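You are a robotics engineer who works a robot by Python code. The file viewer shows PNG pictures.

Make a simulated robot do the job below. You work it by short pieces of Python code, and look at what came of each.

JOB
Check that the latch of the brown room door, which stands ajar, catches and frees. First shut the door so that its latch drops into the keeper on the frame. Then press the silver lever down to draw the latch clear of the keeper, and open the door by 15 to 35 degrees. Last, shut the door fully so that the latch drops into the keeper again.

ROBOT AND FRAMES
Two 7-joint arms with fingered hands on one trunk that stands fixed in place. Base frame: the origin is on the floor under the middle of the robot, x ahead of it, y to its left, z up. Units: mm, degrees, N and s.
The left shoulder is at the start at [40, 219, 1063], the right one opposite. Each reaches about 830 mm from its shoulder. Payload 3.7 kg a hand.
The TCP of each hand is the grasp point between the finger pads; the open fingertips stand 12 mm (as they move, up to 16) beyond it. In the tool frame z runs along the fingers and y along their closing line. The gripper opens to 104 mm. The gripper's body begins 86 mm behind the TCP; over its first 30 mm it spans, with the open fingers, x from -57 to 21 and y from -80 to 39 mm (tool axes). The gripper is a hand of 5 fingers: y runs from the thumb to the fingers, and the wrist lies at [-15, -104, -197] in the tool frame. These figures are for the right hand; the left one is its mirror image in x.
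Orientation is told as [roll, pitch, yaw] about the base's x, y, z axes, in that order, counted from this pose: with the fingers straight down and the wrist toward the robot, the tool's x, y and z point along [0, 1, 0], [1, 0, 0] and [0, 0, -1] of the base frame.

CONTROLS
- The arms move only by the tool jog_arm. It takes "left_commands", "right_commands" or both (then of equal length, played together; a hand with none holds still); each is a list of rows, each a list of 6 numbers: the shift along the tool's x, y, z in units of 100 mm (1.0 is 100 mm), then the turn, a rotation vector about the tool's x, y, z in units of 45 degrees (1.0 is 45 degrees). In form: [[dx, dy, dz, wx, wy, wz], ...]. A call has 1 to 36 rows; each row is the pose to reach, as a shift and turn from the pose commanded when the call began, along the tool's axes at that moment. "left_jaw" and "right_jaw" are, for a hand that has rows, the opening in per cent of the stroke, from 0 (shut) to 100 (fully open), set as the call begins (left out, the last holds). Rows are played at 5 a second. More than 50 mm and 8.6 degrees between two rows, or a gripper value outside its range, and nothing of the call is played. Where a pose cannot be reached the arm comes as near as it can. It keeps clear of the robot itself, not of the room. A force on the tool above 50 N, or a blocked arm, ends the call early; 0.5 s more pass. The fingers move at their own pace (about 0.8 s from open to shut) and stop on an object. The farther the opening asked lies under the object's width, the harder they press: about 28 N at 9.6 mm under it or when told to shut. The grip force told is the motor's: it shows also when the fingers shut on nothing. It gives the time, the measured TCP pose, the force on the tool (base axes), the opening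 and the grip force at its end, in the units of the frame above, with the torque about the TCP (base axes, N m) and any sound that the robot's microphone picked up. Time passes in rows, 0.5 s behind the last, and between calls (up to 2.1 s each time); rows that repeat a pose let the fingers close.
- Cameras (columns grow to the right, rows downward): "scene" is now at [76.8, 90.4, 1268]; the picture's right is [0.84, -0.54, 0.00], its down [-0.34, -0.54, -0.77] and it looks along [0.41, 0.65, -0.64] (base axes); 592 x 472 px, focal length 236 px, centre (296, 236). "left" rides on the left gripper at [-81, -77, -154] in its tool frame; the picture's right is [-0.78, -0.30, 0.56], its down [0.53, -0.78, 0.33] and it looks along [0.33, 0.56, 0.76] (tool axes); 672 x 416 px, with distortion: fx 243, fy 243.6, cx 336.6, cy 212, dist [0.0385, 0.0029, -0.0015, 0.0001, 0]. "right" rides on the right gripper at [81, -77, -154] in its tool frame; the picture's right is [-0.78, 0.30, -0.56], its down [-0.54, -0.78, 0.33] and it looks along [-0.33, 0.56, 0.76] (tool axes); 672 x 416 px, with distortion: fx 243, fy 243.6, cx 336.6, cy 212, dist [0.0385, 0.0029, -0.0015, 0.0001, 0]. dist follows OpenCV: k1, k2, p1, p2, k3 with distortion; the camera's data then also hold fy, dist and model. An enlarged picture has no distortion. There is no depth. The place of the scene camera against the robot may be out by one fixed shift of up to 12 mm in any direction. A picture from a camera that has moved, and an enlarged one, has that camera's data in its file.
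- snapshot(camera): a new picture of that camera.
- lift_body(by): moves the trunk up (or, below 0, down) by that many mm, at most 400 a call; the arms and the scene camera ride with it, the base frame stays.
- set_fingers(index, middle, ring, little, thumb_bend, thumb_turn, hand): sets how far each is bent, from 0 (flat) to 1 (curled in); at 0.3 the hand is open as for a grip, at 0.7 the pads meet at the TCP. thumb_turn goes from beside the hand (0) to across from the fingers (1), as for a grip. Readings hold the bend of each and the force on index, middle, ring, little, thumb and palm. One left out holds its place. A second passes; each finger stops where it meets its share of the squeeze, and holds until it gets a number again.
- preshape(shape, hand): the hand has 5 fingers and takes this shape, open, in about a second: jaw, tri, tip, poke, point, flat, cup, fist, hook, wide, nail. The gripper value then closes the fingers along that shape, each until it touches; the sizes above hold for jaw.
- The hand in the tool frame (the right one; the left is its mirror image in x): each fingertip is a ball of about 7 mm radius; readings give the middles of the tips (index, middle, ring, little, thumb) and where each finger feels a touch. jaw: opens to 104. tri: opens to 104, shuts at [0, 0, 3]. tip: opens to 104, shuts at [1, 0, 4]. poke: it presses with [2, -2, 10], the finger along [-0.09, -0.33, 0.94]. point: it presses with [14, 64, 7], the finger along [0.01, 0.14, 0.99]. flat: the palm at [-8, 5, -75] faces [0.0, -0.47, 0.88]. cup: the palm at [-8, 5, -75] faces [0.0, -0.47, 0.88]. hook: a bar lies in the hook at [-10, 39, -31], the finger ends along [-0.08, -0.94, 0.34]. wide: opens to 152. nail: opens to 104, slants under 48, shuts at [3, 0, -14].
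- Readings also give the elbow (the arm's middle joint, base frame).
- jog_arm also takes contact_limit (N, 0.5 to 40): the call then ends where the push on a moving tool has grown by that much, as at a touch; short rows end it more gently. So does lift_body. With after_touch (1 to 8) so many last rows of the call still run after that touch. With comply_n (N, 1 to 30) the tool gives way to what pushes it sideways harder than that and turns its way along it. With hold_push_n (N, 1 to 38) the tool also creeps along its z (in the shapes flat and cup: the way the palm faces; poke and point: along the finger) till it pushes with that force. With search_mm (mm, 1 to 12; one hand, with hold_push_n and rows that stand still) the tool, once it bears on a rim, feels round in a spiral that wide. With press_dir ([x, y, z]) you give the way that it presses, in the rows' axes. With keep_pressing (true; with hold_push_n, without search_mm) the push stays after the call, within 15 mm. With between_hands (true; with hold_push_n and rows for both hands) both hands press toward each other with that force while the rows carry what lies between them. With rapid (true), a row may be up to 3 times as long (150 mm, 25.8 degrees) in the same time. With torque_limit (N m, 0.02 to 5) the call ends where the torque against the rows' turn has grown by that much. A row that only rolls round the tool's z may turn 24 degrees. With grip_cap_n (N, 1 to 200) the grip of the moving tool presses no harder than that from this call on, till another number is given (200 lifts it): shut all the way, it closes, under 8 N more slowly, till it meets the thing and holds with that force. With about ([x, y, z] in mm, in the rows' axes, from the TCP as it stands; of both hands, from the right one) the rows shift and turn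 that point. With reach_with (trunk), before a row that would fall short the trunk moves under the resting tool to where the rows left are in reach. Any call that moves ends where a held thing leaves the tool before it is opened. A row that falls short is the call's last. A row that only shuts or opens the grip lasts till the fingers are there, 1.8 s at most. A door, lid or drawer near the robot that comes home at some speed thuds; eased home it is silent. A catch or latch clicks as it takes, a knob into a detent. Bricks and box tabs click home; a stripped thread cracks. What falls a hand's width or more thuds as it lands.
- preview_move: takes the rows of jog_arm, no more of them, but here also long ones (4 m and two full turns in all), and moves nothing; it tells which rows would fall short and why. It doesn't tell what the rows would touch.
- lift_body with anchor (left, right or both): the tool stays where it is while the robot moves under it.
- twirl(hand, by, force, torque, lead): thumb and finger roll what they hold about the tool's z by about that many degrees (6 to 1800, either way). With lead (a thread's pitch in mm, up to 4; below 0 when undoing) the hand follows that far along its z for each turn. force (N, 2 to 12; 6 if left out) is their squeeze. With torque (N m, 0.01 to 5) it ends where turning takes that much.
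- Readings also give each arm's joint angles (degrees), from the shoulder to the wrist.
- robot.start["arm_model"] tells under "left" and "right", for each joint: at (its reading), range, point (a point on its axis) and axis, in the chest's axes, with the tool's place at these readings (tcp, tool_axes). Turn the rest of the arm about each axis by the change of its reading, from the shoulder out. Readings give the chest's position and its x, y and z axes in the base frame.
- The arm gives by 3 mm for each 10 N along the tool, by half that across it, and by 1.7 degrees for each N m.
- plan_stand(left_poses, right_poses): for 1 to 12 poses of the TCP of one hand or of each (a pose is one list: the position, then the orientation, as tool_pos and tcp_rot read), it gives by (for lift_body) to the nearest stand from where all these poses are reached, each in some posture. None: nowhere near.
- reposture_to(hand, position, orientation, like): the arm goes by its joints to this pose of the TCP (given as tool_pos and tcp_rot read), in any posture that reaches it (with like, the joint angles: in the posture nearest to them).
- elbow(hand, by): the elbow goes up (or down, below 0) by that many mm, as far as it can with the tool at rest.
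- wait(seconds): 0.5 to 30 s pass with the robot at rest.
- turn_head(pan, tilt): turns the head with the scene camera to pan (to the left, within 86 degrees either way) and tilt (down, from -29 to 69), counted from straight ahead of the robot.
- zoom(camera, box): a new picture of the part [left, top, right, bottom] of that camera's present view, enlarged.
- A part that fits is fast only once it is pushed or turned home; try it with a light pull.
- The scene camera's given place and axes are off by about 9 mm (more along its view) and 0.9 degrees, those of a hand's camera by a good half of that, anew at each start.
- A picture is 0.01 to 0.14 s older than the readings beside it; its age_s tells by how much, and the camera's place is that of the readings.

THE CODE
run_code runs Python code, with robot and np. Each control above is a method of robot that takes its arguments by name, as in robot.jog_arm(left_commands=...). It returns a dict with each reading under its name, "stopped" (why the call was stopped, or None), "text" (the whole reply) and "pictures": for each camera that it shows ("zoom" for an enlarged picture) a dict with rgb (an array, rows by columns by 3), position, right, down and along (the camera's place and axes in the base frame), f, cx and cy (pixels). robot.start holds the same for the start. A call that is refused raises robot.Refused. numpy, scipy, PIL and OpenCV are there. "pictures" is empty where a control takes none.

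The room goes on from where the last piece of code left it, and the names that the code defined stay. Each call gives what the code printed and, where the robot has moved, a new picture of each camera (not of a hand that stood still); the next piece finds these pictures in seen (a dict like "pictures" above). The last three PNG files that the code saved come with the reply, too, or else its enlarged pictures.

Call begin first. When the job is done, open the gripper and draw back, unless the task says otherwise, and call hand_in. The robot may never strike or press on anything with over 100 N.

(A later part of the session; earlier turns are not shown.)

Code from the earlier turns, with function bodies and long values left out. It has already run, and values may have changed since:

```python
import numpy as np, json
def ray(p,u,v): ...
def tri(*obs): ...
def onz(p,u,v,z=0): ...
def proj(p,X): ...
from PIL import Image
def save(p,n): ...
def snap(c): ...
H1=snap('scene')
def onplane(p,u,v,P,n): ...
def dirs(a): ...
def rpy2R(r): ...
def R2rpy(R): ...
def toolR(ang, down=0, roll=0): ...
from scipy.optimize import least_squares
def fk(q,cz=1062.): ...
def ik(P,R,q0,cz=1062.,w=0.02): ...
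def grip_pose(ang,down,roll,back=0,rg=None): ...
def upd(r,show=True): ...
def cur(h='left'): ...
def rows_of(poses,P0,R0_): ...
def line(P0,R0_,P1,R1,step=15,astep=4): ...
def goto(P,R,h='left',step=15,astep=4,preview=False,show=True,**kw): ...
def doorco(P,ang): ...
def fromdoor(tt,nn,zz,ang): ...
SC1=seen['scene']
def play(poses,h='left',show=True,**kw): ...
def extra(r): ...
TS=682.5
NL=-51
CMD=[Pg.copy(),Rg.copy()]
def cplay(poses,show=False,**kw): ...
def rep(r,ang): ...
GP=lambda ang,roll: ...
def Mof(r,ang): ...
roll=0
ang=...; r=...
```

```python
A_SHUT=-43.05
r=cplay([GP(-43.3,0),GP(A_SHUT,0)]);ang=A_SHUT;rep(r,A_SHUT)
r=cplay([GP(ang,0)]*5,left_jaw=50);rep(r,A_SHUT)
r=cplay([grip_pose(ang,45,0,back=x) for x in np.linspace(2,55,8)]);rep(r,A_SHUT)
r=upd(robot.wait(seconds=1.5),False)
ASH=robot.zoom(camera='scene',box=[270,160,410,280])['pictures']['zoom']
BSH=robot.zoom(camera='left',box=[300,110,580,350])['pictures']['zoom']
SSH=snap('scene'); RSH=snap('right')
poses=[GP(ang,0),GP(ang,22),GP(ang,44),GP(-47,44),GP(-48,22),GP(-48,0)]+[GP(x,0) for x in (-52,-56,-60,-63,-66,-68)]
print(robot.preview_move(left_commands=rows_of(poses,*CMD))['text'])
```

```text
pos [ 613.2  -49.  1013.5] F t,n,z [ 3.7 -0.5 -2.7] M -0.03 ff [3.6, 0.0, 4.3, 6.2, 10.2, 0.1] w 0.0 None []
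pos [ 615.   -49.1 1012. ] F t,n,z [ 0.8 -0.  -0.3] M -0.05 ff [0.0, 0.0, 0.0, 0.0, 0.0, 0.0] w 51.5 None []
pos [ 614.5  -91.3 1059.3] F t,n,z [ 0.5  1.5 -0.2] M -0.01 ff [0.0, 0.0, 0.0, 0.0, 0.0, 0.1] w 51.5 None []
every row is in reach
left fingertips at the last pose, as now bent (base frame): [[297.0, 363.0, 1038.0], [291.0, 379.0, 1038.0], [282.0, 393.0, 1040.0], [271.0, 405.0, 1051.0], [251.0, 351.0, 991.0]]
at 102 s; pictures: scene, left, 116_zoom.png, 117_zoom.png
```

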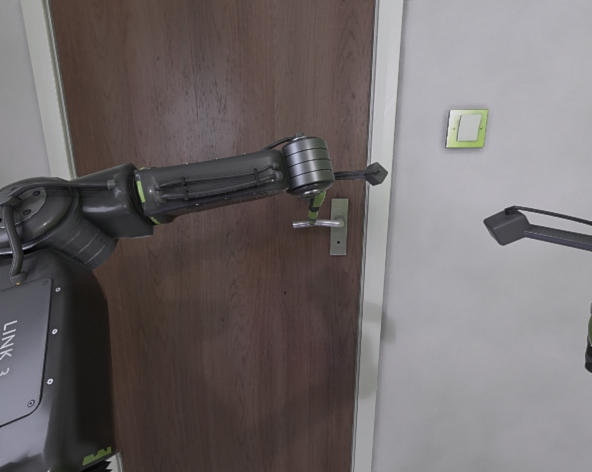

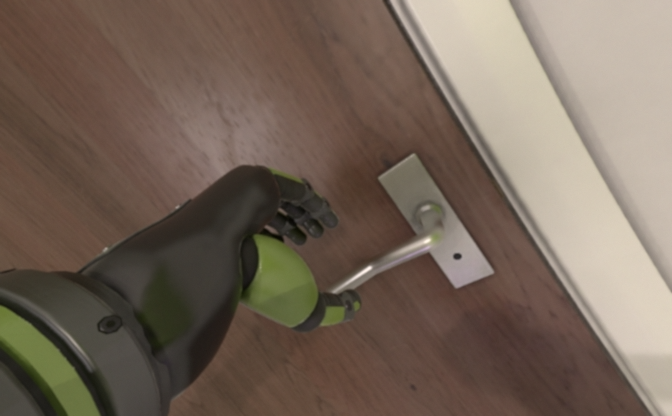

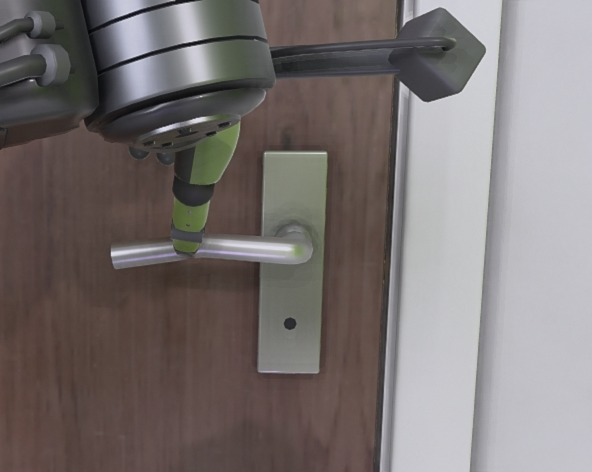

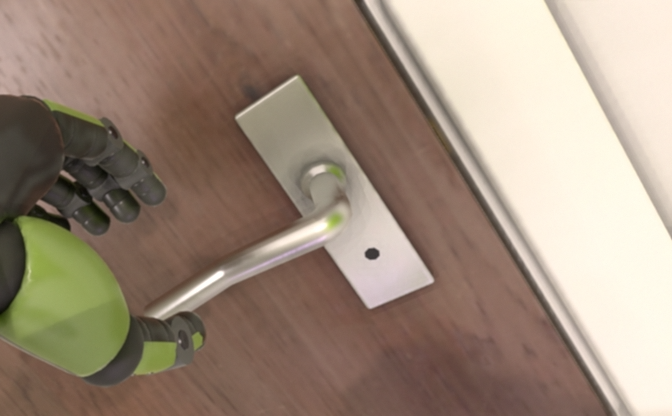

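```python
Sp=fromdoor(TS,0,0,A_SHUT)
for wa in (-45,-45.5):
    print(wa,onplane(H1,291,200,Sp,dirs(wa)[1]),onplane(SC1,79,208,Sp,dirs(wa)[1]))
HG=np.array([88,982,0.]); d=Sp-HG; TS=float(np.hypot(d[0],d[1])); A_SHUT=float(np.degrees(np.arctan2(d[1],d[0]))); print(TS,A_SHUT)
ang=A_SHUT; ZS=1020
GP=lambda ang,roll: grip_pose(ang,45,roll,back=-6)
P1,R1=GP(ang,0)
r=cplay(line(*CMD,P1,R1,step=5),contact_limit=6);rep(r,ang)
r=cplay([GP(ang,0)]*6,left_jaw=0);rep(r,ang)
roll=0
for tgt in (15,30,40,44):
    r=cplay([GP(ang,x) for x in np.linspace(roll,tgt,6)[1:]]); roll=tgt
    print(tgt,end=' ');rep(r,ang)
    if r['stopped'] or Mof(r,ang)>0.9: break
A11=robot.zoom(camera='scene',box=[270,160,410,280])['pictures']['zoom']
```

```text
-45 [  88.5  977.3 1477.3] [  89.8  976.1 1055. ]
-45.5 [  89.1  985.5 1478.6] [  89.7  984.9 1054.6]
705.4454128016977 -45.23872728190518
pos [ 635.6  -48.7 1015.1] F t,n,z [-0.1 -0.1  0.1] M 0.04 ff [0.0, 0.1, 0.1, 0.1, 0.1, 0.0] w 51.5 None []
pos [ 636.3  -49.3 1012.2] F t,n,z [-0.3 -6.6 -0.7] M 0.27 ff [0.5, 0.0, 3.3, 7.1, 31.6, 0.1] w 1.5 None []
15 pos [640.3 -50.1 997.6] F t,n,z [-0.3 -5.2  0.2] M 0.35 ff [1.4, 0.0, 3.1, 7.9, 30.4, 0.0] w 0.1 None []
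30 pos [646.8 -49.1 982.8] F t,n,z [-1.5 -3.3 -0.5] M 0.33 ff [1.7, 0.0, 2.8, 8.8, 10.0, 0.0] w 0.1 None []
40 pos [656.2 -50.1 972.6] F t,n,z [-3.4 -3.8 -0.5] M 0.35 ff [1.1, 0.0, 2.1, 8.1, 11.4, 0.1] w 0.1 None []
44 pos [658.9 -46.1 966.7] F t,n,z [ 0.2  0.6 -0.1] M -0.04 ff [0.1, 0.1, 0.0, 1.6, 0.5, 0.0] w 0.1 stopped in row 5 (left hand): the held thing left the tool; the commanded pose is now the measured one ['stopped in row 5 (left hand): the held thing left the tool; the commanded pose is now the measured one']
at 115 s; pictures: scene, left, 128_zoom.png
```

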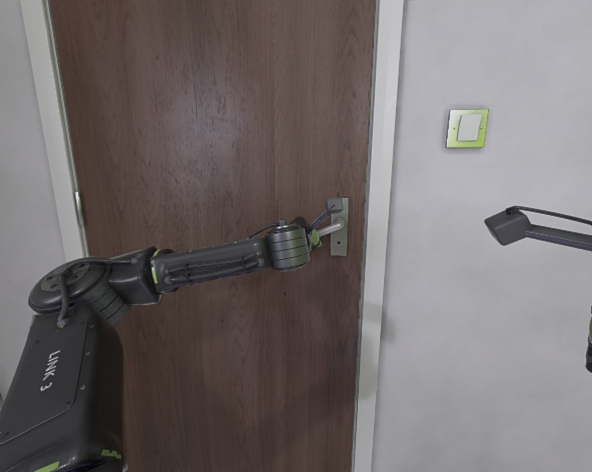

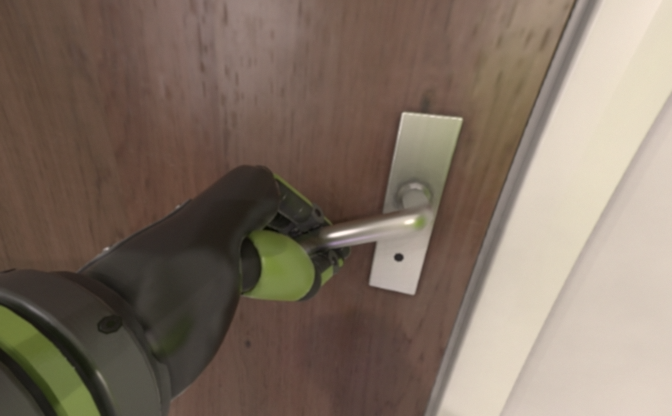

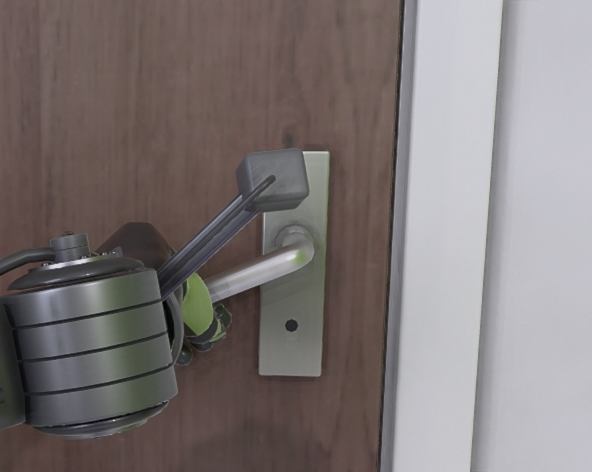

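```python
print(r['left_fingertips'],r.get('left_touch'),r['left_grasp_force'])
B12=robot.zoom(camera='left',box=[260,100,520,320])['pictures']['zoom']
def fit_ang(p,u,v,tt=None,nn=0,zz=961.5):
    f=lambda x: proj(p,fromdoor(TS+x[1],nn,zz,x[0]))-np.array([u,v])
    s=least_squares(f,[A_SHUT-1,0]);return s.x
print('shut ref',fit_ang(BSH,372,254),'now',fit_ang(seen['left'],399,257), A_SHUT)
print(proj(seen['left'],fromdoor(TS,0,961.5,A_SHUT)),proj(seen['left'],fromdoor(TS,0,961.5,A_SHUT-1)))
```

```text
[[-6.5, 4.1, 4.4], [10.2, -1.4, 1.9], [26.6, -1.3, -1.6], [43.2, 6.1, -12.1], [1.6, -1.5, 0.8]] [None, None, None, [44.3, 13.4, -33.8], [-3.1, -6.7, -31.4]] 28.2
shut ref [-45.6   1.2] now [-46.8   2.5] -45.23872728190518
[395.4 246.5] [395.8 252.7]
at 115 s; pictures: 130_zoom.png
```

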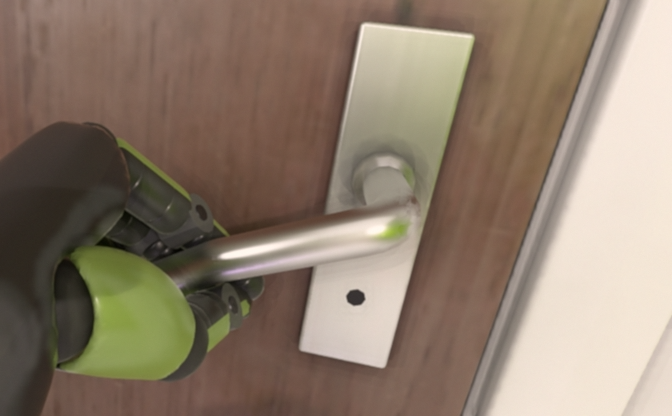

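```python
ang=A_SHUT-1.15; roll=28; ZS=1021
r=cplay([tuple(CMD)]*5,left_jaw=45);rep(r,ang)
GP=lambda ang,roll: grip_pose(ang,45,roll,back=1)
P1,R1=GP(ang,roll)
r=cplay(line(*CMD,P1,R1,step=3,astep=2));rep(r,ang)
B12=robot.zoom(camera='left',box=[260,100,520,320])['pictures']['zoom']
A12=robot.zoom(camera='scene',box=[270,160,410,280])['pictures']['zoom']
P,R=cur()
print(proj(B12,P),proj(B12,fromdoor(TS,0,961.5,ang)),proj(B12,fromdoor(TS,NL,ZS,ang)),proj(B12,grip_pose(ang,45,roll,rg=63)[0]))
```

```text
pos [659.7 -33.4 966.7] F t,n,z [ 1.  -1.2 -0.1] M -0.08 ff [0.0, 1.2, 0.0, 0.0, 0.0, 0.0] w 47.4 None []
pos [642.5 -51.6 990.4] F t,n,z [ 0.  -0.1 -0.1] M -0.01 ff [0.0, 0.0, 0.0, 0.1, 0.0, 0.0] w 47.8 None []
[237.  295.9] [388.2 289.9] [393.2 208.9] [254.4 291.8]
at 119 s; pictures: scene, left, 133_zoom.png, 134_zoom.png
```

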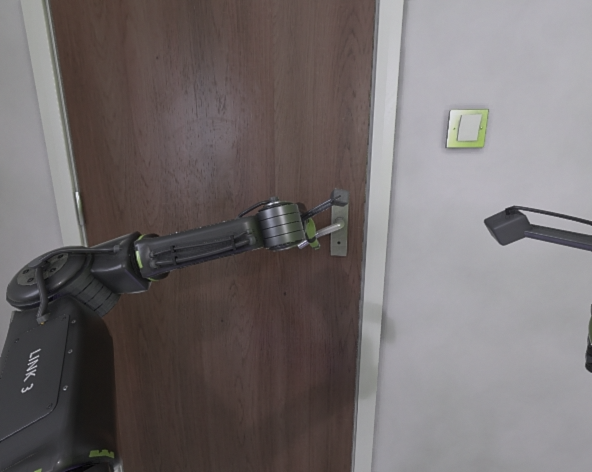

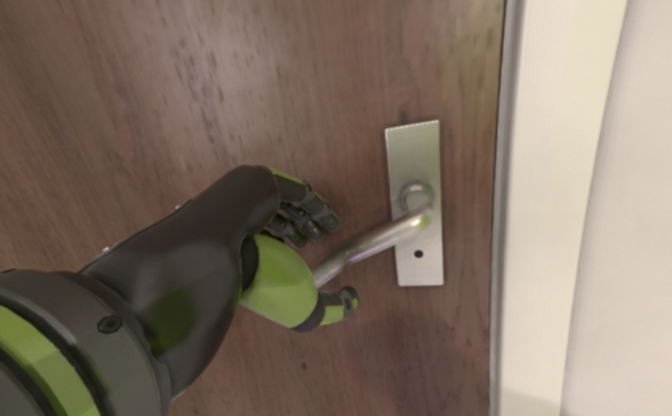

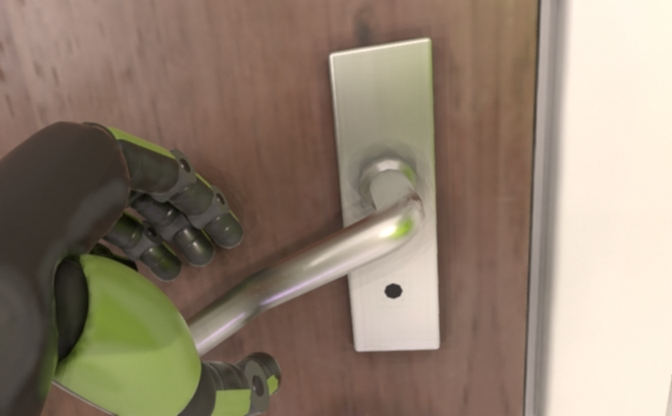

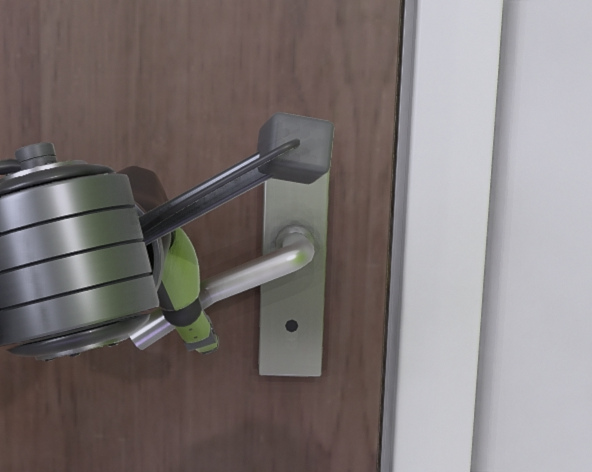

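```python
r=cplay([GP(ang,roll)]*6,left_jaw=0);rep(r,ang);print(r.get('left_touch'))
for tgt in (36,41):
    r=cplay([GP(ang,x) for x in np.linspace(roll,tgt,4)[1:]]); roll=tgt
    print(tgt,end=' ');rep(r,ang);print(r.get('left_touch'))
    if r['stopped'] or Mof(r,ang)>0.9: break
if not r['stopped']:
    na=A_SHUT-4.5
    r=cplay([GP(x,roll) for x in np.linspace(ang,na,13)[1:]],contact_limit=12); ang=na
    rep(r,ang);print(r.get('left_touch'))
A13=robot.zoom(camera='scene',box=[270,160,410,280])['pictures']['zoom']
```

```text
pos [642.7 -51.1 989.9] F t,n,z [-0.6  2.4 -0.7] M 0.02 ff [15.3, 7.1, 4.3, 0.0, 25.8, 0.0] w 2.4 None []
[[-6.4, 1.5, 0.4], [10.7, 1.6, 1.9], [26.6, 1.8, 0.3], None, [-0.1, -12.6, -0.1]]
36 pos [646.7 -53.5 982.7] F t,n,z [-2.3  0.8  1.4] M 0.29 ff [15.5, 7.2, 5.7, 0.0, 25.8, 0.0] w 2.6 None []
[[-6.0, 1.2, -0.1], [11.1, 2.5, 1.5], [26.3, 1.8, 0.3], None, [-0.2, -13.0, 0.1]]
41 pos [649.5 -53.3 977.9] F t,n,z [-2.4  0.4  0.4] M 0.27 ff [15.2, 7.1, 5.9, 0.1, 26.1, 0.1] w 2.6 None []
[[-5.9, 0.3, -0.7], [12.2, 2.1, 2.2], [27.1, 1.9, 0.1], None, [0.0, -13.2, -0.6]]
pos [650.1 -53.  977.4] F t,n,z [-2.1  0.2  1.2] M 0.33 ff [15.2, 6.9, 5.9, 0.0, 25.9, 0.0] w 2.6 None []
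[[-6.2, 1.1, -1.3], [12.2, 1.4, 2.9], [26.5, 1.7, -0.3], None, [0.2, -12.6, -0.8]]
at 127 s; pictures: scene, left, 140_zoom.png
```

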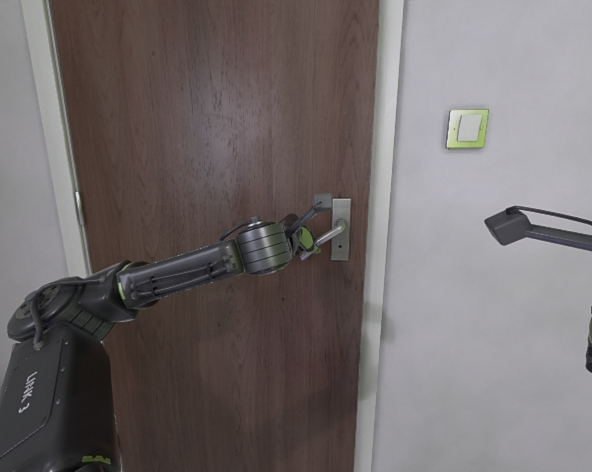

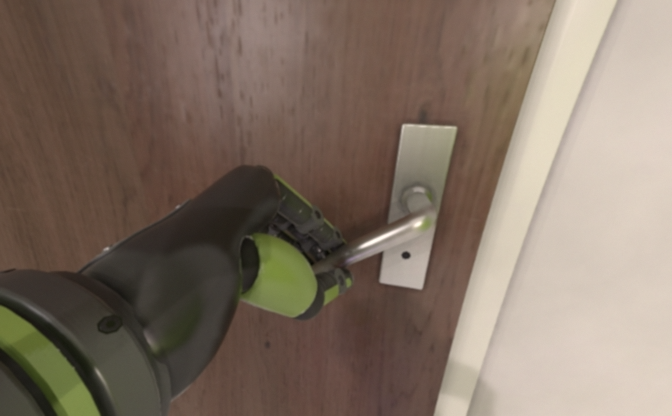

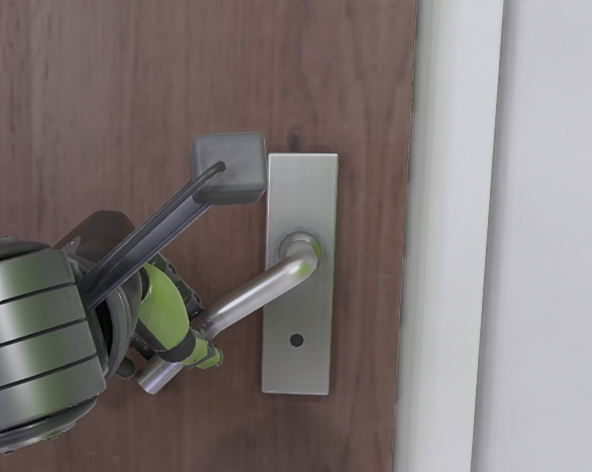

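```python
r=cplay([GP(ang,x) for x in np.linspace(roll,3,15)[1:]]); roll=3; rep(r,ang)
print(robot.preview_move(left_commands=rows_of([GP(A_SHUT-x,roll) for x in (8,12,16,19,22,24)],*CMD))['text'])
for o in (9,13,17):
    if r['stopped']: break
    na=A_SHUT-o
    r=cplay([GP(x,roll) for x in np.linspace(ang,na,11)[1:]],contact_limit=12); ang=na
    print(o,end=' ');rep(r,ang);print(r.get('left_touch'),r['left_joint angles'],r['left_elbow'])
    if np.linalg.norm(r['left_wrist_force'])>10: break
```

```text
pos [ 637.8  -54.1 1019.7] F t,n,z [4.6 0.9 1.3] M 0.13 ff [15.8, 7.0, 3.9, 0.0, 24.8, 0.0] w 1.7 None []
every row is in reach
left fingertips at the last pose, as now bent (base frame): [[271.0, 365.0, 1020.0], [266.0, 381.0, 1021.0], [258.0, 395.0, 1023.0], [241.0, 406.0, 1027.0], [255.0, 363.0, 1006.0]]
9 pos [ 638.7  -54.6 1019.3] F t,n,z [ 9.  -0.8  1.8] M 0.09 ff [15.8, 6.4, 4.1, 0.0, 25.8, 0.0] w 1.7 None []
[[-7.3, 2.5, -1.6], [11.2, 0.7, 2.0], [27.0, 1.8, -0.1], None, [-0.5, -13.3, -0.5]] [13.4, 116.9, 29.1, 120.6, 58.7, -81.3, 72.8] [21.3, 499.0, 981.4]
13 pos [ 639.7  -54.5 1020.4] F t,n,z [ 8.6 -0.6  0.3] M 0.03 ff [14.9, 5.9, 5.1, 0.0, 26.5, 0.1] w 1.7 None []
[[-6.5, 2.4, -2.4], [9.8, 1.3, 0.6], [26.9, 2.1, 0.2], None, [0.4, -13.1, -1.4]] [21.5, 112.7, 30.3, 126.5, 63.7, -85.2, 68.9] [6.8, 508.8, 960.6]
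17 pos [ 639.5  -53.7 1020.6] F t,n,z [11.4 -1.4  1.4] M 0.11 ff [14.6, 5.5, 5.0, 0.0, 25.8, 0.0] w 1.8 None []
[[-7.2, 2.4, -3.2], [10.0, 1.1, 1.2], [26.7, 2.7, -0.2], None, [-0.1, -13.2, -2.2]] [29.7, 108.8, 32.3, 131.1, 70.3, -89.6, 64.6] [0.4, 514.5, 931.9]
at 137 s; pictures: scene, left
```

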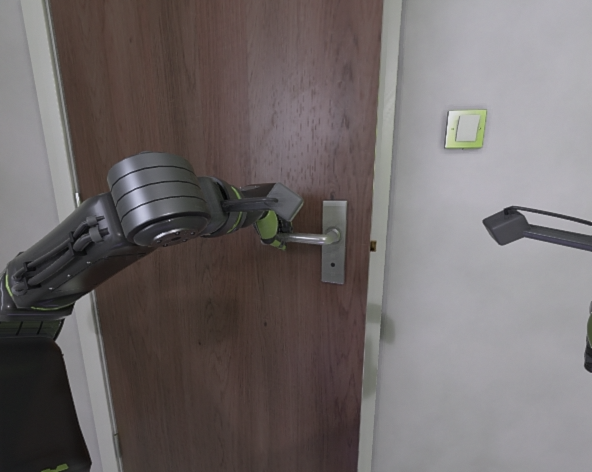

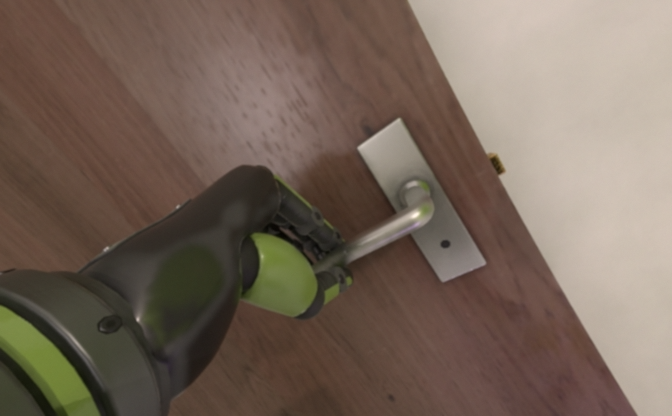

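```python
def dt_of(a_): return np.interp(A_SHUT-a_,[0,4.5,9,17,23],[0,1.5,3.5,5,6.5])
def GQ(a_,roll,back=1):
    P,R=grip_pose(a_,45,roll,back=back); return P+dirs(a_)[0]*dt_of(a_),R
P1,R1=GQ(ang,roll)
r=cplay(line(*CMD,P1,R1,step=2));rep(r,ang)
na=A_SHUT-22
r=cplay([GQ(x,roll) for x in np.linspace(ang,na,15)[1:]],contact_limit=12); ang=na
rep(r,ang);print(r.get('left_touch'),r['left_joint angles'],r['left_elbow'])
r=upd(robot.wait(seconds=1.5),False)
ROP=snap('right')
upd(robot.turn_head(pan=48,tilt=45),False)
SOP=snap('scene')
```

```text
pos [ 639.4  -53.9 1020.2] F t,n,z [ 4.2 -0.2  0.7] M 0.08 ff [16.6, 5.0, 5.2, 0.0, 25.8, 0.0] w 1.4 None []
pos [ 642.7  -55.2 1020. ] F t,n,z [ 2.1 -0.7  0. ] M 0.03 ff [16.2, 5.5, 4.5, 0.1, 25.0, 0.1] w 2.2 None []
[[-6.5, 2.8, -2.7], [11.1, 0.4, 1.5], [26.3, 1.9, -1.2], None, [1.3, -13.6, -1.7]] [38.7, 105.8, 36.8, 134.5, 80.6, -95.1, 61.1] [-6.0, 520.8, 916.1]
at 144 s; pictures: scene, left
```

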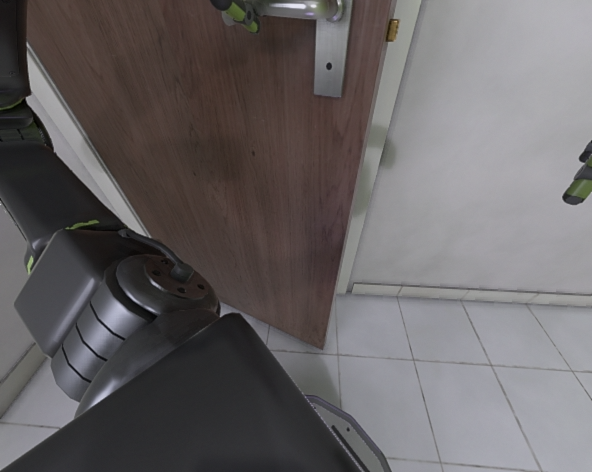

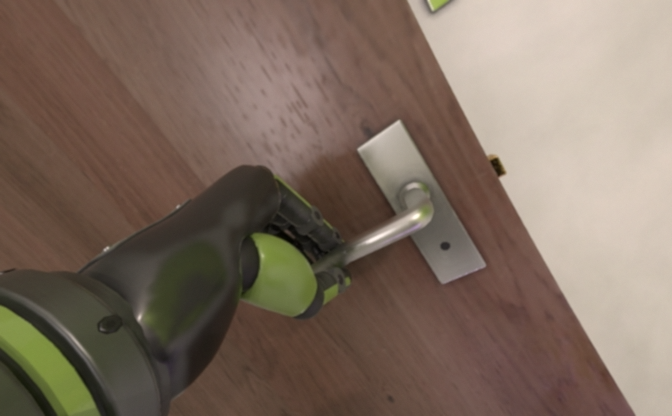

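```python
def ang2(p,q): d=q-p; return np.degrees(np.arctan2(d[1],d[0]))
d1=ang2(onz(SOP,222,303,8),onz(SOP,323,349,8)); w1=ang2(onz(SOP,353,294,0),onz(SOP,591,306,0))
print(d1,w1,w1-d1,onz(SOP,323,349,8))
save(ROP,'rop.png')
upd(robot.turn_head(pan=48,tilt=10),False)
```

```text
-66.20564740110548 -45.21757504542256 20.988072355682924 [407.2 264.4   8. ]
at 146 s; pictures: scene, rop.png
```

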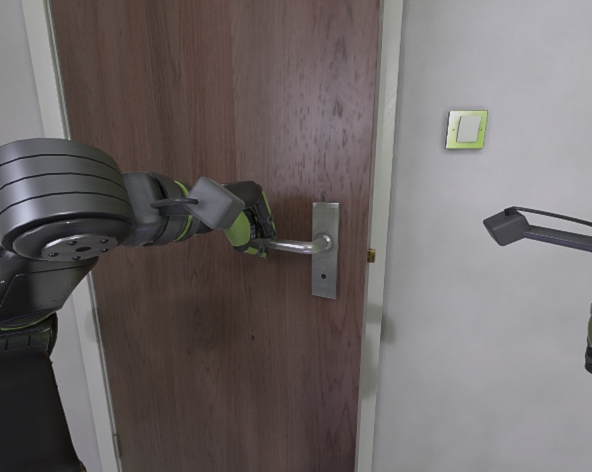

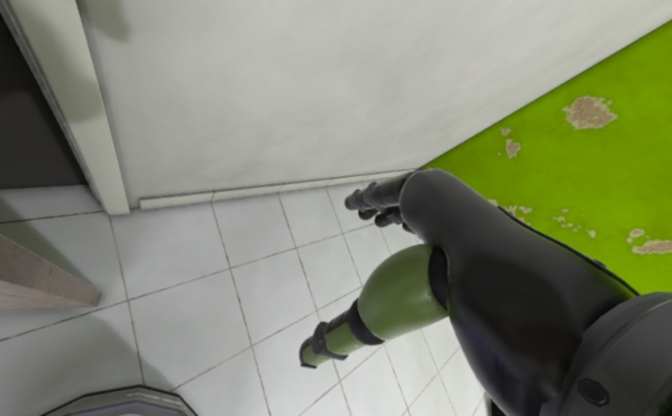

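```python
for o in (16,10,4.5):
    na=A_SHUT-o
    r=cplay([GQ(x,roll) for x in np.linspace(ang,na,16)[1:]],contact_limit=12); ang=na
    print(o,end=' ');rep(r,ang);print(r.get('left_touch'))
    if r['stopped'] or np.linalg.norm(r['left_wrist_force'])>12: break
else:
    for tgt in (20,35,42):
        r=cplay([GQ(ang,x) for x in np.linspace(roll,tgt,7)[1:]]); roll=tgt
        print(tgt,end=' ');rep(r,ang);print(r.get('left_touch'))
        if r['stopped'] or Mof(r,ang)>0.9: break
A14=robot.zoom(camera='scene',box=[270,160,410,280])['pictures']['zoom']
```

```text
16 pos [ 640.8  -53.1 1020. ] F t,n,z [2.9 0.3 2.1] M 0.19 ff [14.6, 5.2, 5.0, 0.0, 23.8, 0.0] w 1.6 None []
[[-7.6, 2.2, -3.9], [11.4, 1.3, 0.8], [28.2, 2.1, -1.7], None, [0.1, -13.1, -2.4]]
10 pos [ 638.1  -52.9 1020. ] F t,n,z [1.2 0.3 0. ] M 0.08 ff [15.0, 4.7, 4.8, 0.4, 24.4, 0.0] w 1.2 None []
[[-7.4, 2.5, -3.9], [11.5, -0.4, 0.1], [27.7, 1.7, -0.9], [41.2, -1.5, -7.4], [0.1, -12.7, -4.2]]
4.5 pos [ 637.5  -53.4 1018.9] F t,n,z [2.6 0.1 0.4] M 0.13 ff [14.7, 5.6, 5.0, 1.2, 24.3, 0.1] w 1.9 None []
[[-6.6, 1.9, -4.2], [12.3, -0.4, 0.2], [28.0, 1.5, -2.8], [42.3, -2.5, -8.0], [0.4, -13.9, -4.4]]
20 pos [640.4 -54.8 999.2] F t,n,z [0.4 0.  0.8] M 0.27 ff [14.4, 5.4, 5.1, 2.8, 24.8, 0.1] w 1.9 None []
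[[-5.6, 1.8, -4.4], [12.2, -0.6, 0.5], [28.9, 2.7, -1.9], [43.3, -0.7, -8.7], [1.9, -13.5, -3.6]]
35 pos [647.9 -53.8 983.1] F t,n,z [-1.4  1.2 -0.1] M 0.33 ff [14.1, 5.1, 5.1, 4.8, 25.7, 0.0] w 1.9 None []
[[-6.1, 2.4, -6.0], [11.8, 0.7, 0.2], [28.5, 3.1, -2.1], [43.2, -0.2, -8.7], [0.3, -13.1, -4.9]]
42 pos [652.1 -54.1 975.1] F t,n,z [-3.  -0.1 -1.9] M 0.33 ff [14.6, 5.0, 5.0, 6.0, 25.6, 0.1] w 1.9 None []
[[-6.5, 1.8, -4.8], [11.7, -0.7, 0.1], [30.0, 3.7, -1.3], [43.8, 0.1, -8.5], [0.3, -13.1, -4.8]]
at 161 s; pictures: scene, left, 163_zoom.png
```

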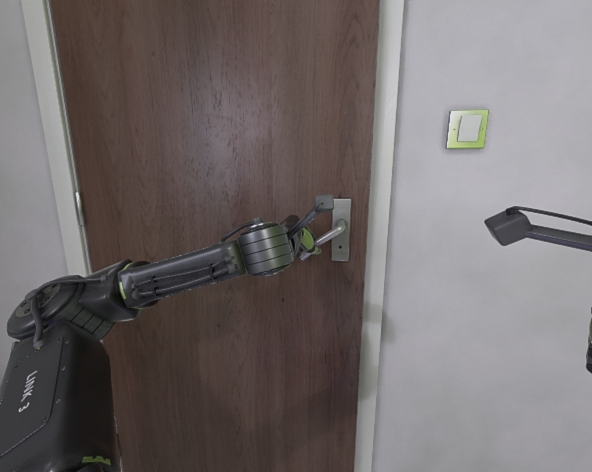

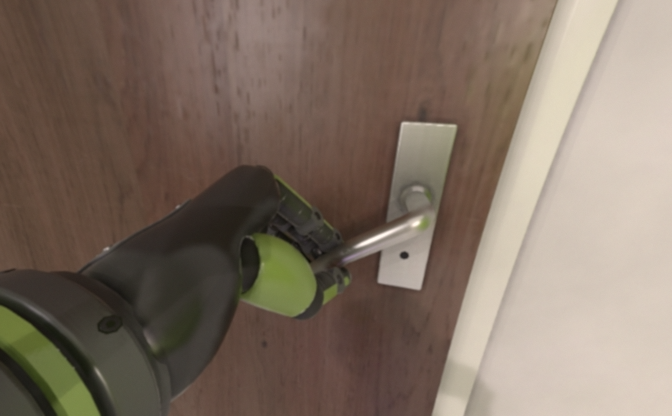

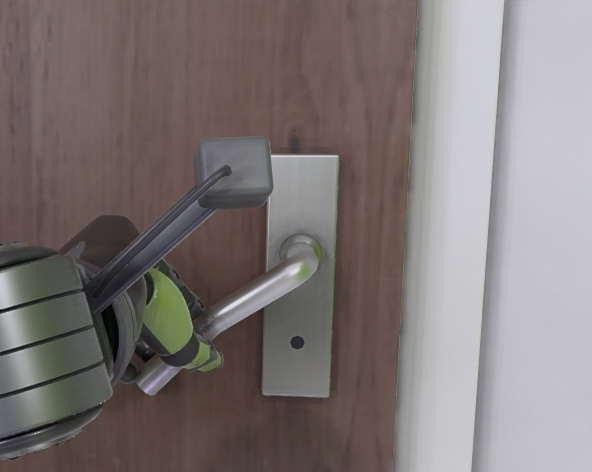

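```python
r=cplay([GQ(ang,43),GQ(ang,44)]);roll=44
na=A_SHUT-1.8
r=cplay([GQ(x,roll) for x in np.linspace(ang,na,13)[1:]],contact_limit=10); ang=na; rep(r,ang)
for i in range(12):
    if r['stopped']: break
    na=ang+0.25
    r=cplay([GQ(x,roll) for x in np.linspace(ang,na,4)[1:]]); ang=na
    print(round(ang-A_SHUT,2),end=' ');rep(r,A_SHUT)
    if -np.array(r['left_wrist_force'])@dirs(ang)[1]>4.5: break
print(r.get('left_touch'))
A15=robot.zoom(camera='scene',box=[270,160,410,280])['pictures']['zoom']
```

```text
pos [655.  -53.5 972.1] F t,n,z [-3.6  1.  -4.1] M 0.40 ff [14.6, 3.8, 4.6, 8.0, 25.2, 0.0] w 2.2 None []
-1.55 pos [651.2 -70.5 973.8] F t,n,z [-2.8  0.2 -4.9] M 0.27 ff [13.7, 3.9, 4.6, 8.6, 25.5, 0.1] w 1.9 None []
-1.3 pos [651.9 -67.9 973.3] F t,n,z [-3.1 -0.  -3.1] M 0.40 ff [13.5, 3.8, 5.0, 8.2, 24.8, 0.0] w 1.9 None []
-1.05 pos [651.7 -66.9 973.3] F t,n,z [-3.8 -0.6 -4.8] M 0.26 ff [13.7, 3.8, 4.6, 8.1, 24.9, 0.0] w 1.9 None []
-0.8 pos [652.3 -62.1 974.6] F t,n,z [-3.1 -0.2 -4. ] M 0.31 ff [12.5, 3.9, 5.2, 9.4, 24.4, 0.1] w 1.8 None ['heard: click']
-0.55 pos [652.8 -58.9 973.2] F t,n,z [-4.4  0.1 -3.8] M 0.38 ff [14.2, 3.5, 5.2, 6.8, 24.1, 0.0] w 1.8 None []
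-0.3 pos [652.3 -57.2 973.8] F t,n,z [-4.5  0.2 -3.5] M 0.38 ff [14.1, 3.6, 5.3, 6.2, 24.0, 0.1] w 1.8 None []
-0.05 pos [652.5 -54.1 974.1] F t,n,z [-5.1 -3.  -3.2] M 0.40 ff [12.7, 4.3, 4.5, 5.9, 25.2, 0.0] w 1.7 None []
0.2 pos [651.3 -53.1 974.8] F t,n,z [-5.3 -8.5 -3.6] M 0.41 ff [12.0, 3.7, 3.3, 7.5, 26.6, 0.0] w 1.7 None []
[[-7.5, 0.9, -6.1], [12.1, -0.6, -0.5], [27.7, 3.6, -3.3], [42.2, 2.2, -10.2], [0.1, -13.0, -5.7]]
at 172 s; pictures: scene, left, 175_zoom.png
```

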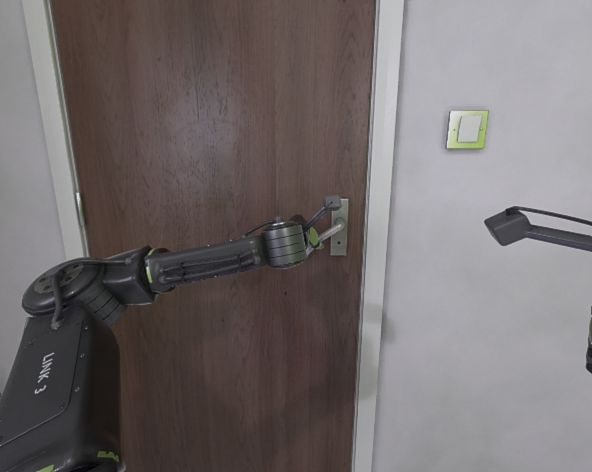

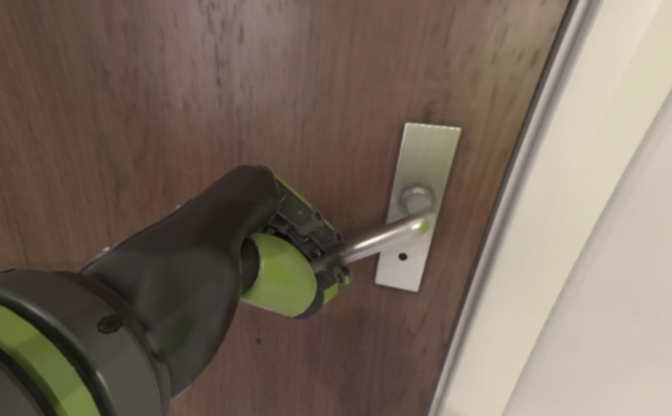

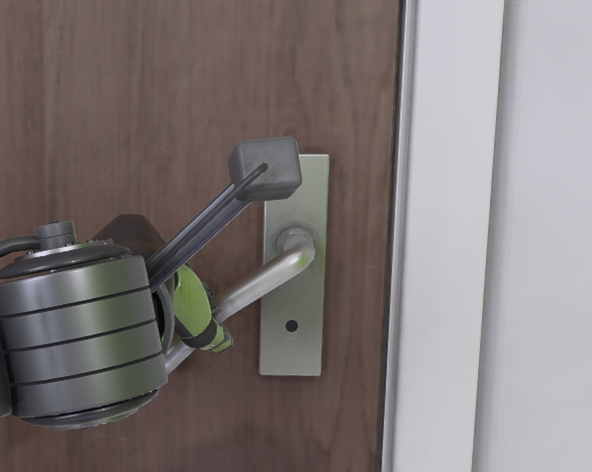

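```python
ang=A_SHUT+0.1
r=cplay([GQ(ang,roll)]);
for tgt in (30,15,5,1):
    r=cplay([GQ(ang,x) for x in np.linspace(roll,tgt,8)[1:]]); roll=tgt
    print(tgt,end=' ');rep(r,A_SHUT)
    if r['stopped']: break
for i in range(7):
    if r['stopped']: break
    na=ang-0.22
    r=cplay([GQ(x,roll) for x in np.linspace(ang,na,4)[1:]]); ang=na
    print(round(ang-A_SHUT,2),end=' ');rep(r,A_SHUT)
    if np.array(r['left_wrist_force'])@dirs(ang)[1]>5: break
A16=robot.zoom(camera='scene',box=[270,160,410,280])['pictures']['zoom']
```

```text
30 pos [643.8 -53.  988.4] F t,n,z [-3.  -4.2 -2.9] M 0.29 ff [13.0, 4.0, 3.2, 7.0, 25.4, 0.0] w 2.2 None []
15 pos [ 637.2  -54.5 1005.7] F t,n,z [-0.9 -5.2 -3.1] M 0.09 ff [11.8, 3.9, 3.5, 6.2, 26.0, 0.0] w 1.7 None []
5 pos [ 637.8  -54.1 1018. ] F t,n,z [ 2.8 -3.1 -2.9] M 0.06 ff [13.1, 3.9, 3.4, 5.7, 25.2, 0.0] w 1.9 None []
1 pos [ 637.8  -52.3 1019.8] F t,n,z [ 1.4 -7.3 -8.7] M -0.53 ff [12.1, 2.6, 2.5, 2.6, 26.9, 0.0] w 2.5 None []
-0.12 pos [ 636.5  -52.8 1018.1] F t,n,z [ 3.1 -1.7 -7.7] M -0.45 ff [12.6, 3.2, 2.3, 3.6, 26.2, 0.0] w 1.8 None []
-0.34 pos [ 636.   -54.6 1017.8] F t,n,z [ 4.3  1.2 -7.4] M -0.45 ff [12.3, 3.6, 3.4, 3.8, 25.5, 0.0] w 1.8 None []
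-0.56 pos [ 635.9  -55.2 1017.6] F t,n,z [ 4.4  7.  -7.1] M -0.32 ff [14.3, 3.6, 3.8, 4.8, 25.6, 0.0] w 1.8 None []
at 182 s; pictures: scene, left, 185_zoom.png
```

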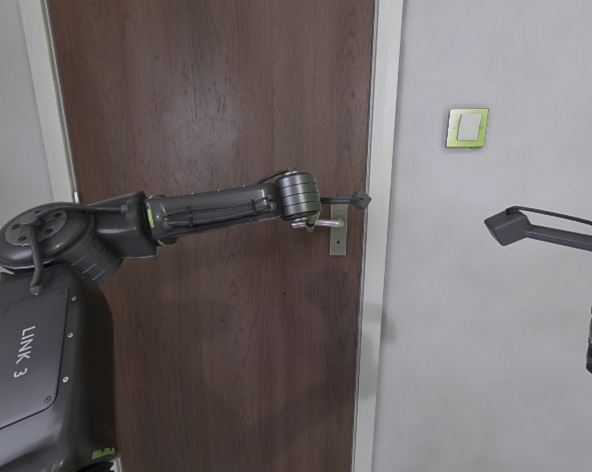

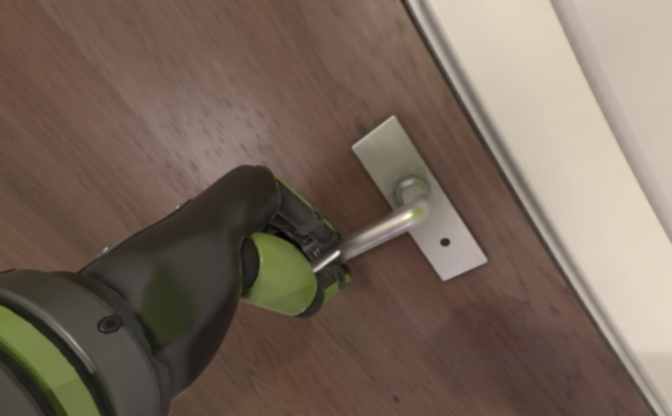

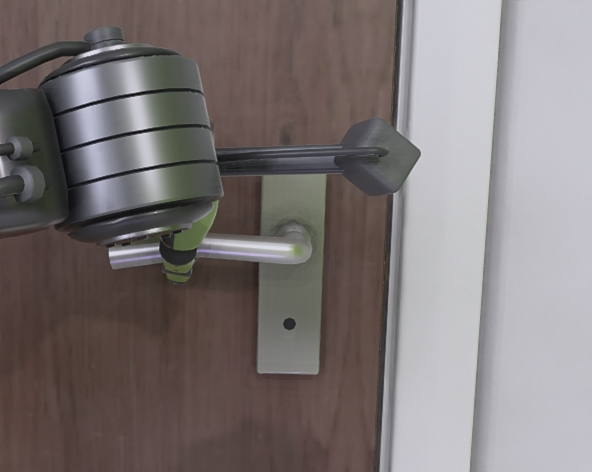

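```python
na=A_SHUT-0.05
r=cplay([GQ(x,y) for x,y in zip(np.linspace(ang,na,5)[1:],(1.5,2,3,3.5))]); ang=na; roll=3.5; rep(r,A_SHUT)
r=cplay([GQ(ang,roll)]*6,left_jaw=48);rep(r,A_SHUT)
r=cplay([GQ(ang,roll,back=x) for x in np.linspace(6,70,10)]);rep(r,A_SHUT)
r=cplay(line(*CMD,fromdoor(630,-190,1120,A_SHUT),toolR(A_SHUT,55),step=10));rep(r,A_SHUT)
r=cplay([tuple(CMD)]*5,left_jaw=100)
r=upd(robot.wait(seconds=2))
AF=robot.zoom(camera='scene',box=[270,160,410,280])['pictures']['zoom']
RF=snap('right')
print(np.abs(RF['rgb'].astype(float)-RSH['rgb'])[:230,:140].mean())
Image.fromarray(np.hstack([RSH['rgb'][:280,:220],RF['rgb'][:280,:220]]).astype(np.uint8)).resize((1100,700)).save('cmp.png')
Image.fromarray(np.hstack([ASH['rgb'],AF['rgb']]).astype(np.uint8)).save('cmp2.png')
```

```text
pos [ 635.3  -53.6 1017.3] F t,n,z [ 2.6 -1.8 -5.9] M 0.06 ff [11.8, 3.2, 3.1, 12.6, 29.1, 0.0] w 2.2 None []
pos [ 634.6  -53.6 1017.2] F t,n,z [-0.   0.4  0.1] M 0.01 ff [0.0, 0.0, 0.0, 0.0, 0.0, 0.0] w 49.8 None []
pos [ 630.5 -103.1 1069.5] F t,n,z [0.7 0.3 1. ] M 0.12 ff [0.0, 0.0, 0.0, 0.1, 0.1, 0.1] w 49.8 None []
pos [ 628.7 -191.8 1121.4] F t,n,z [-0.1 -0.1 -0.4] M 0.00 ff [0.0, 0.0, 0.1, 0.0, 0.0, 0.0] w 49.8 None []
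t 199.1 stopped: None
   left_tool_pos [394.5, 400.5, 1121.4]
   left_tcp_rot [0.3, -35.0, 44.7]
   left_wrist_force [0.9, 0.3, -1.1]
   left_ft_torque [0.01, 0.01, 0.0]
   left_gripper_width 99.0
   left_grasp_force 0.1
   left_finger forces [0.0, 0.0, 0.0, 0.1, 0.1, 0.1]
   left_joint angles [4.7, 139.6, 41.4, 93.3, 80.8, -91.0, 62.3]
   left_elbow [35.7, 415.7, 1080.1]
   chest position [0.1, 1.9, 827.1]
  > left_mean force: [-0.17, -0.03, -0.18]
  > right_mean force: [0.04, 0.2, -0.18]
6.448509316770187
at 199 s; pictures: scene, left, cmp.png, cmp2.png
```

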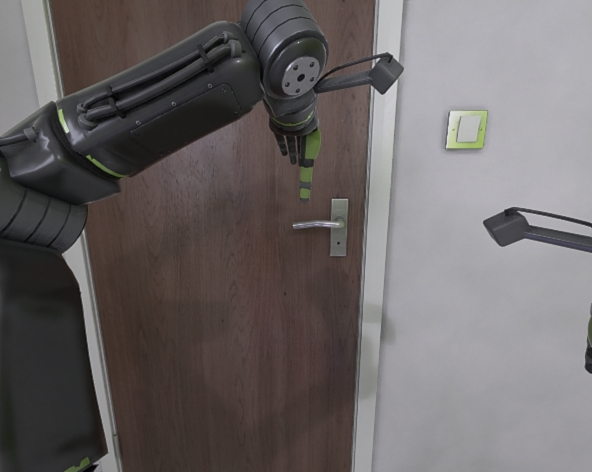

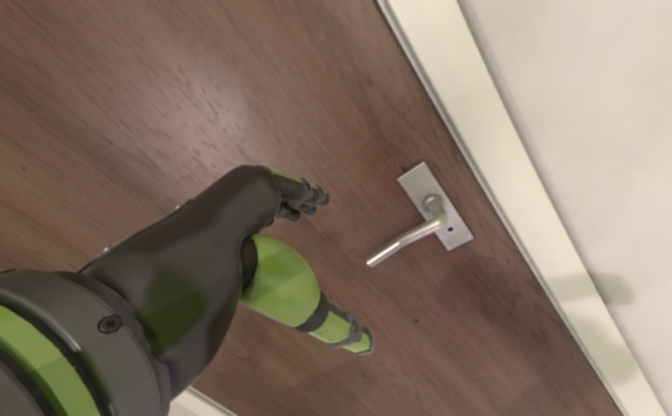

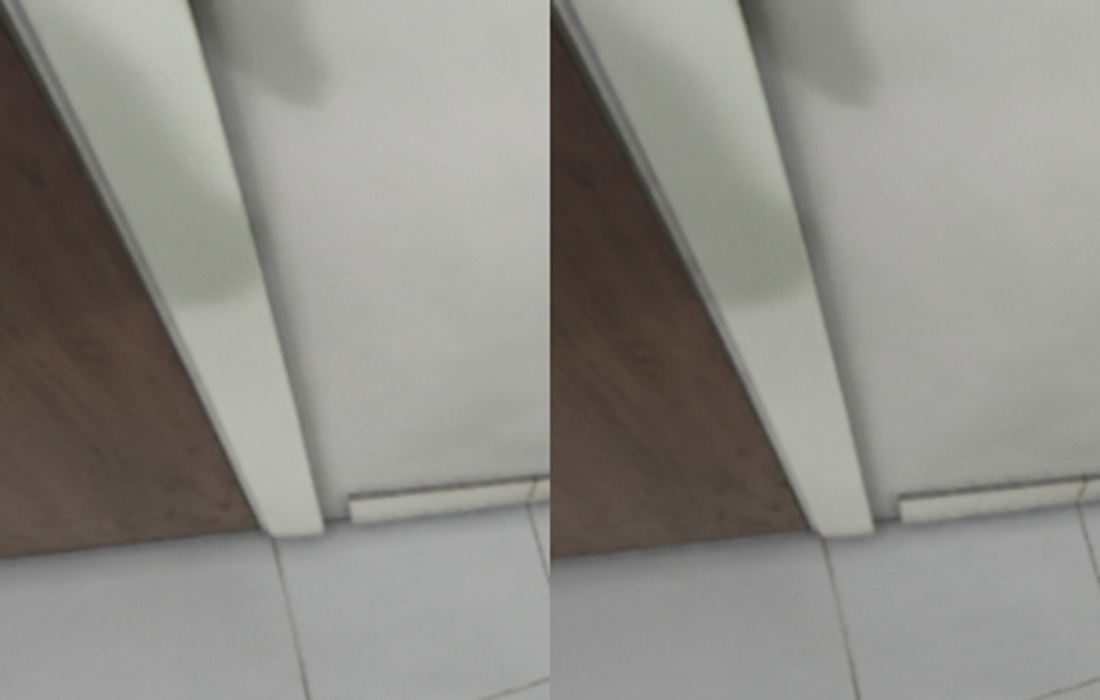

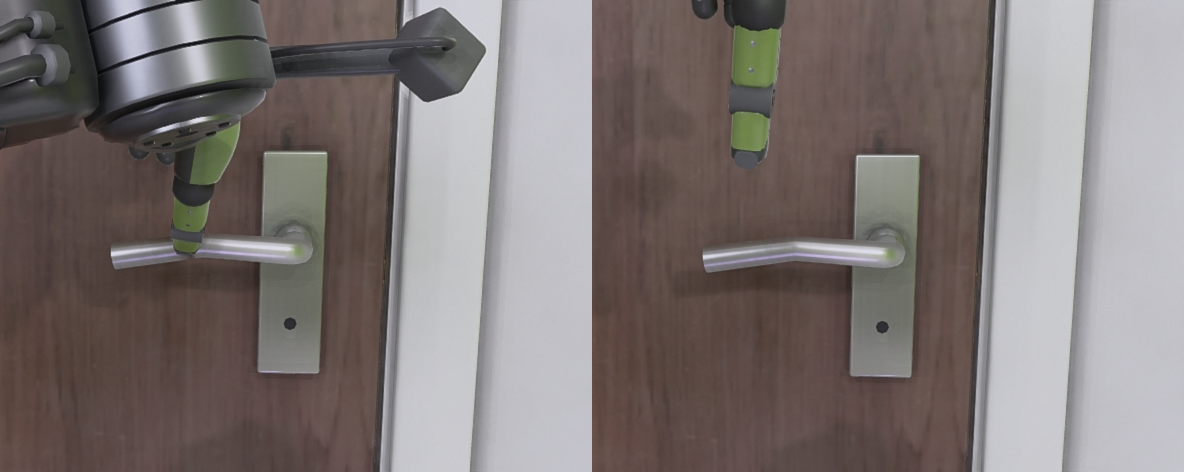

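Request:
hand_in()

```text
Handed in.
```

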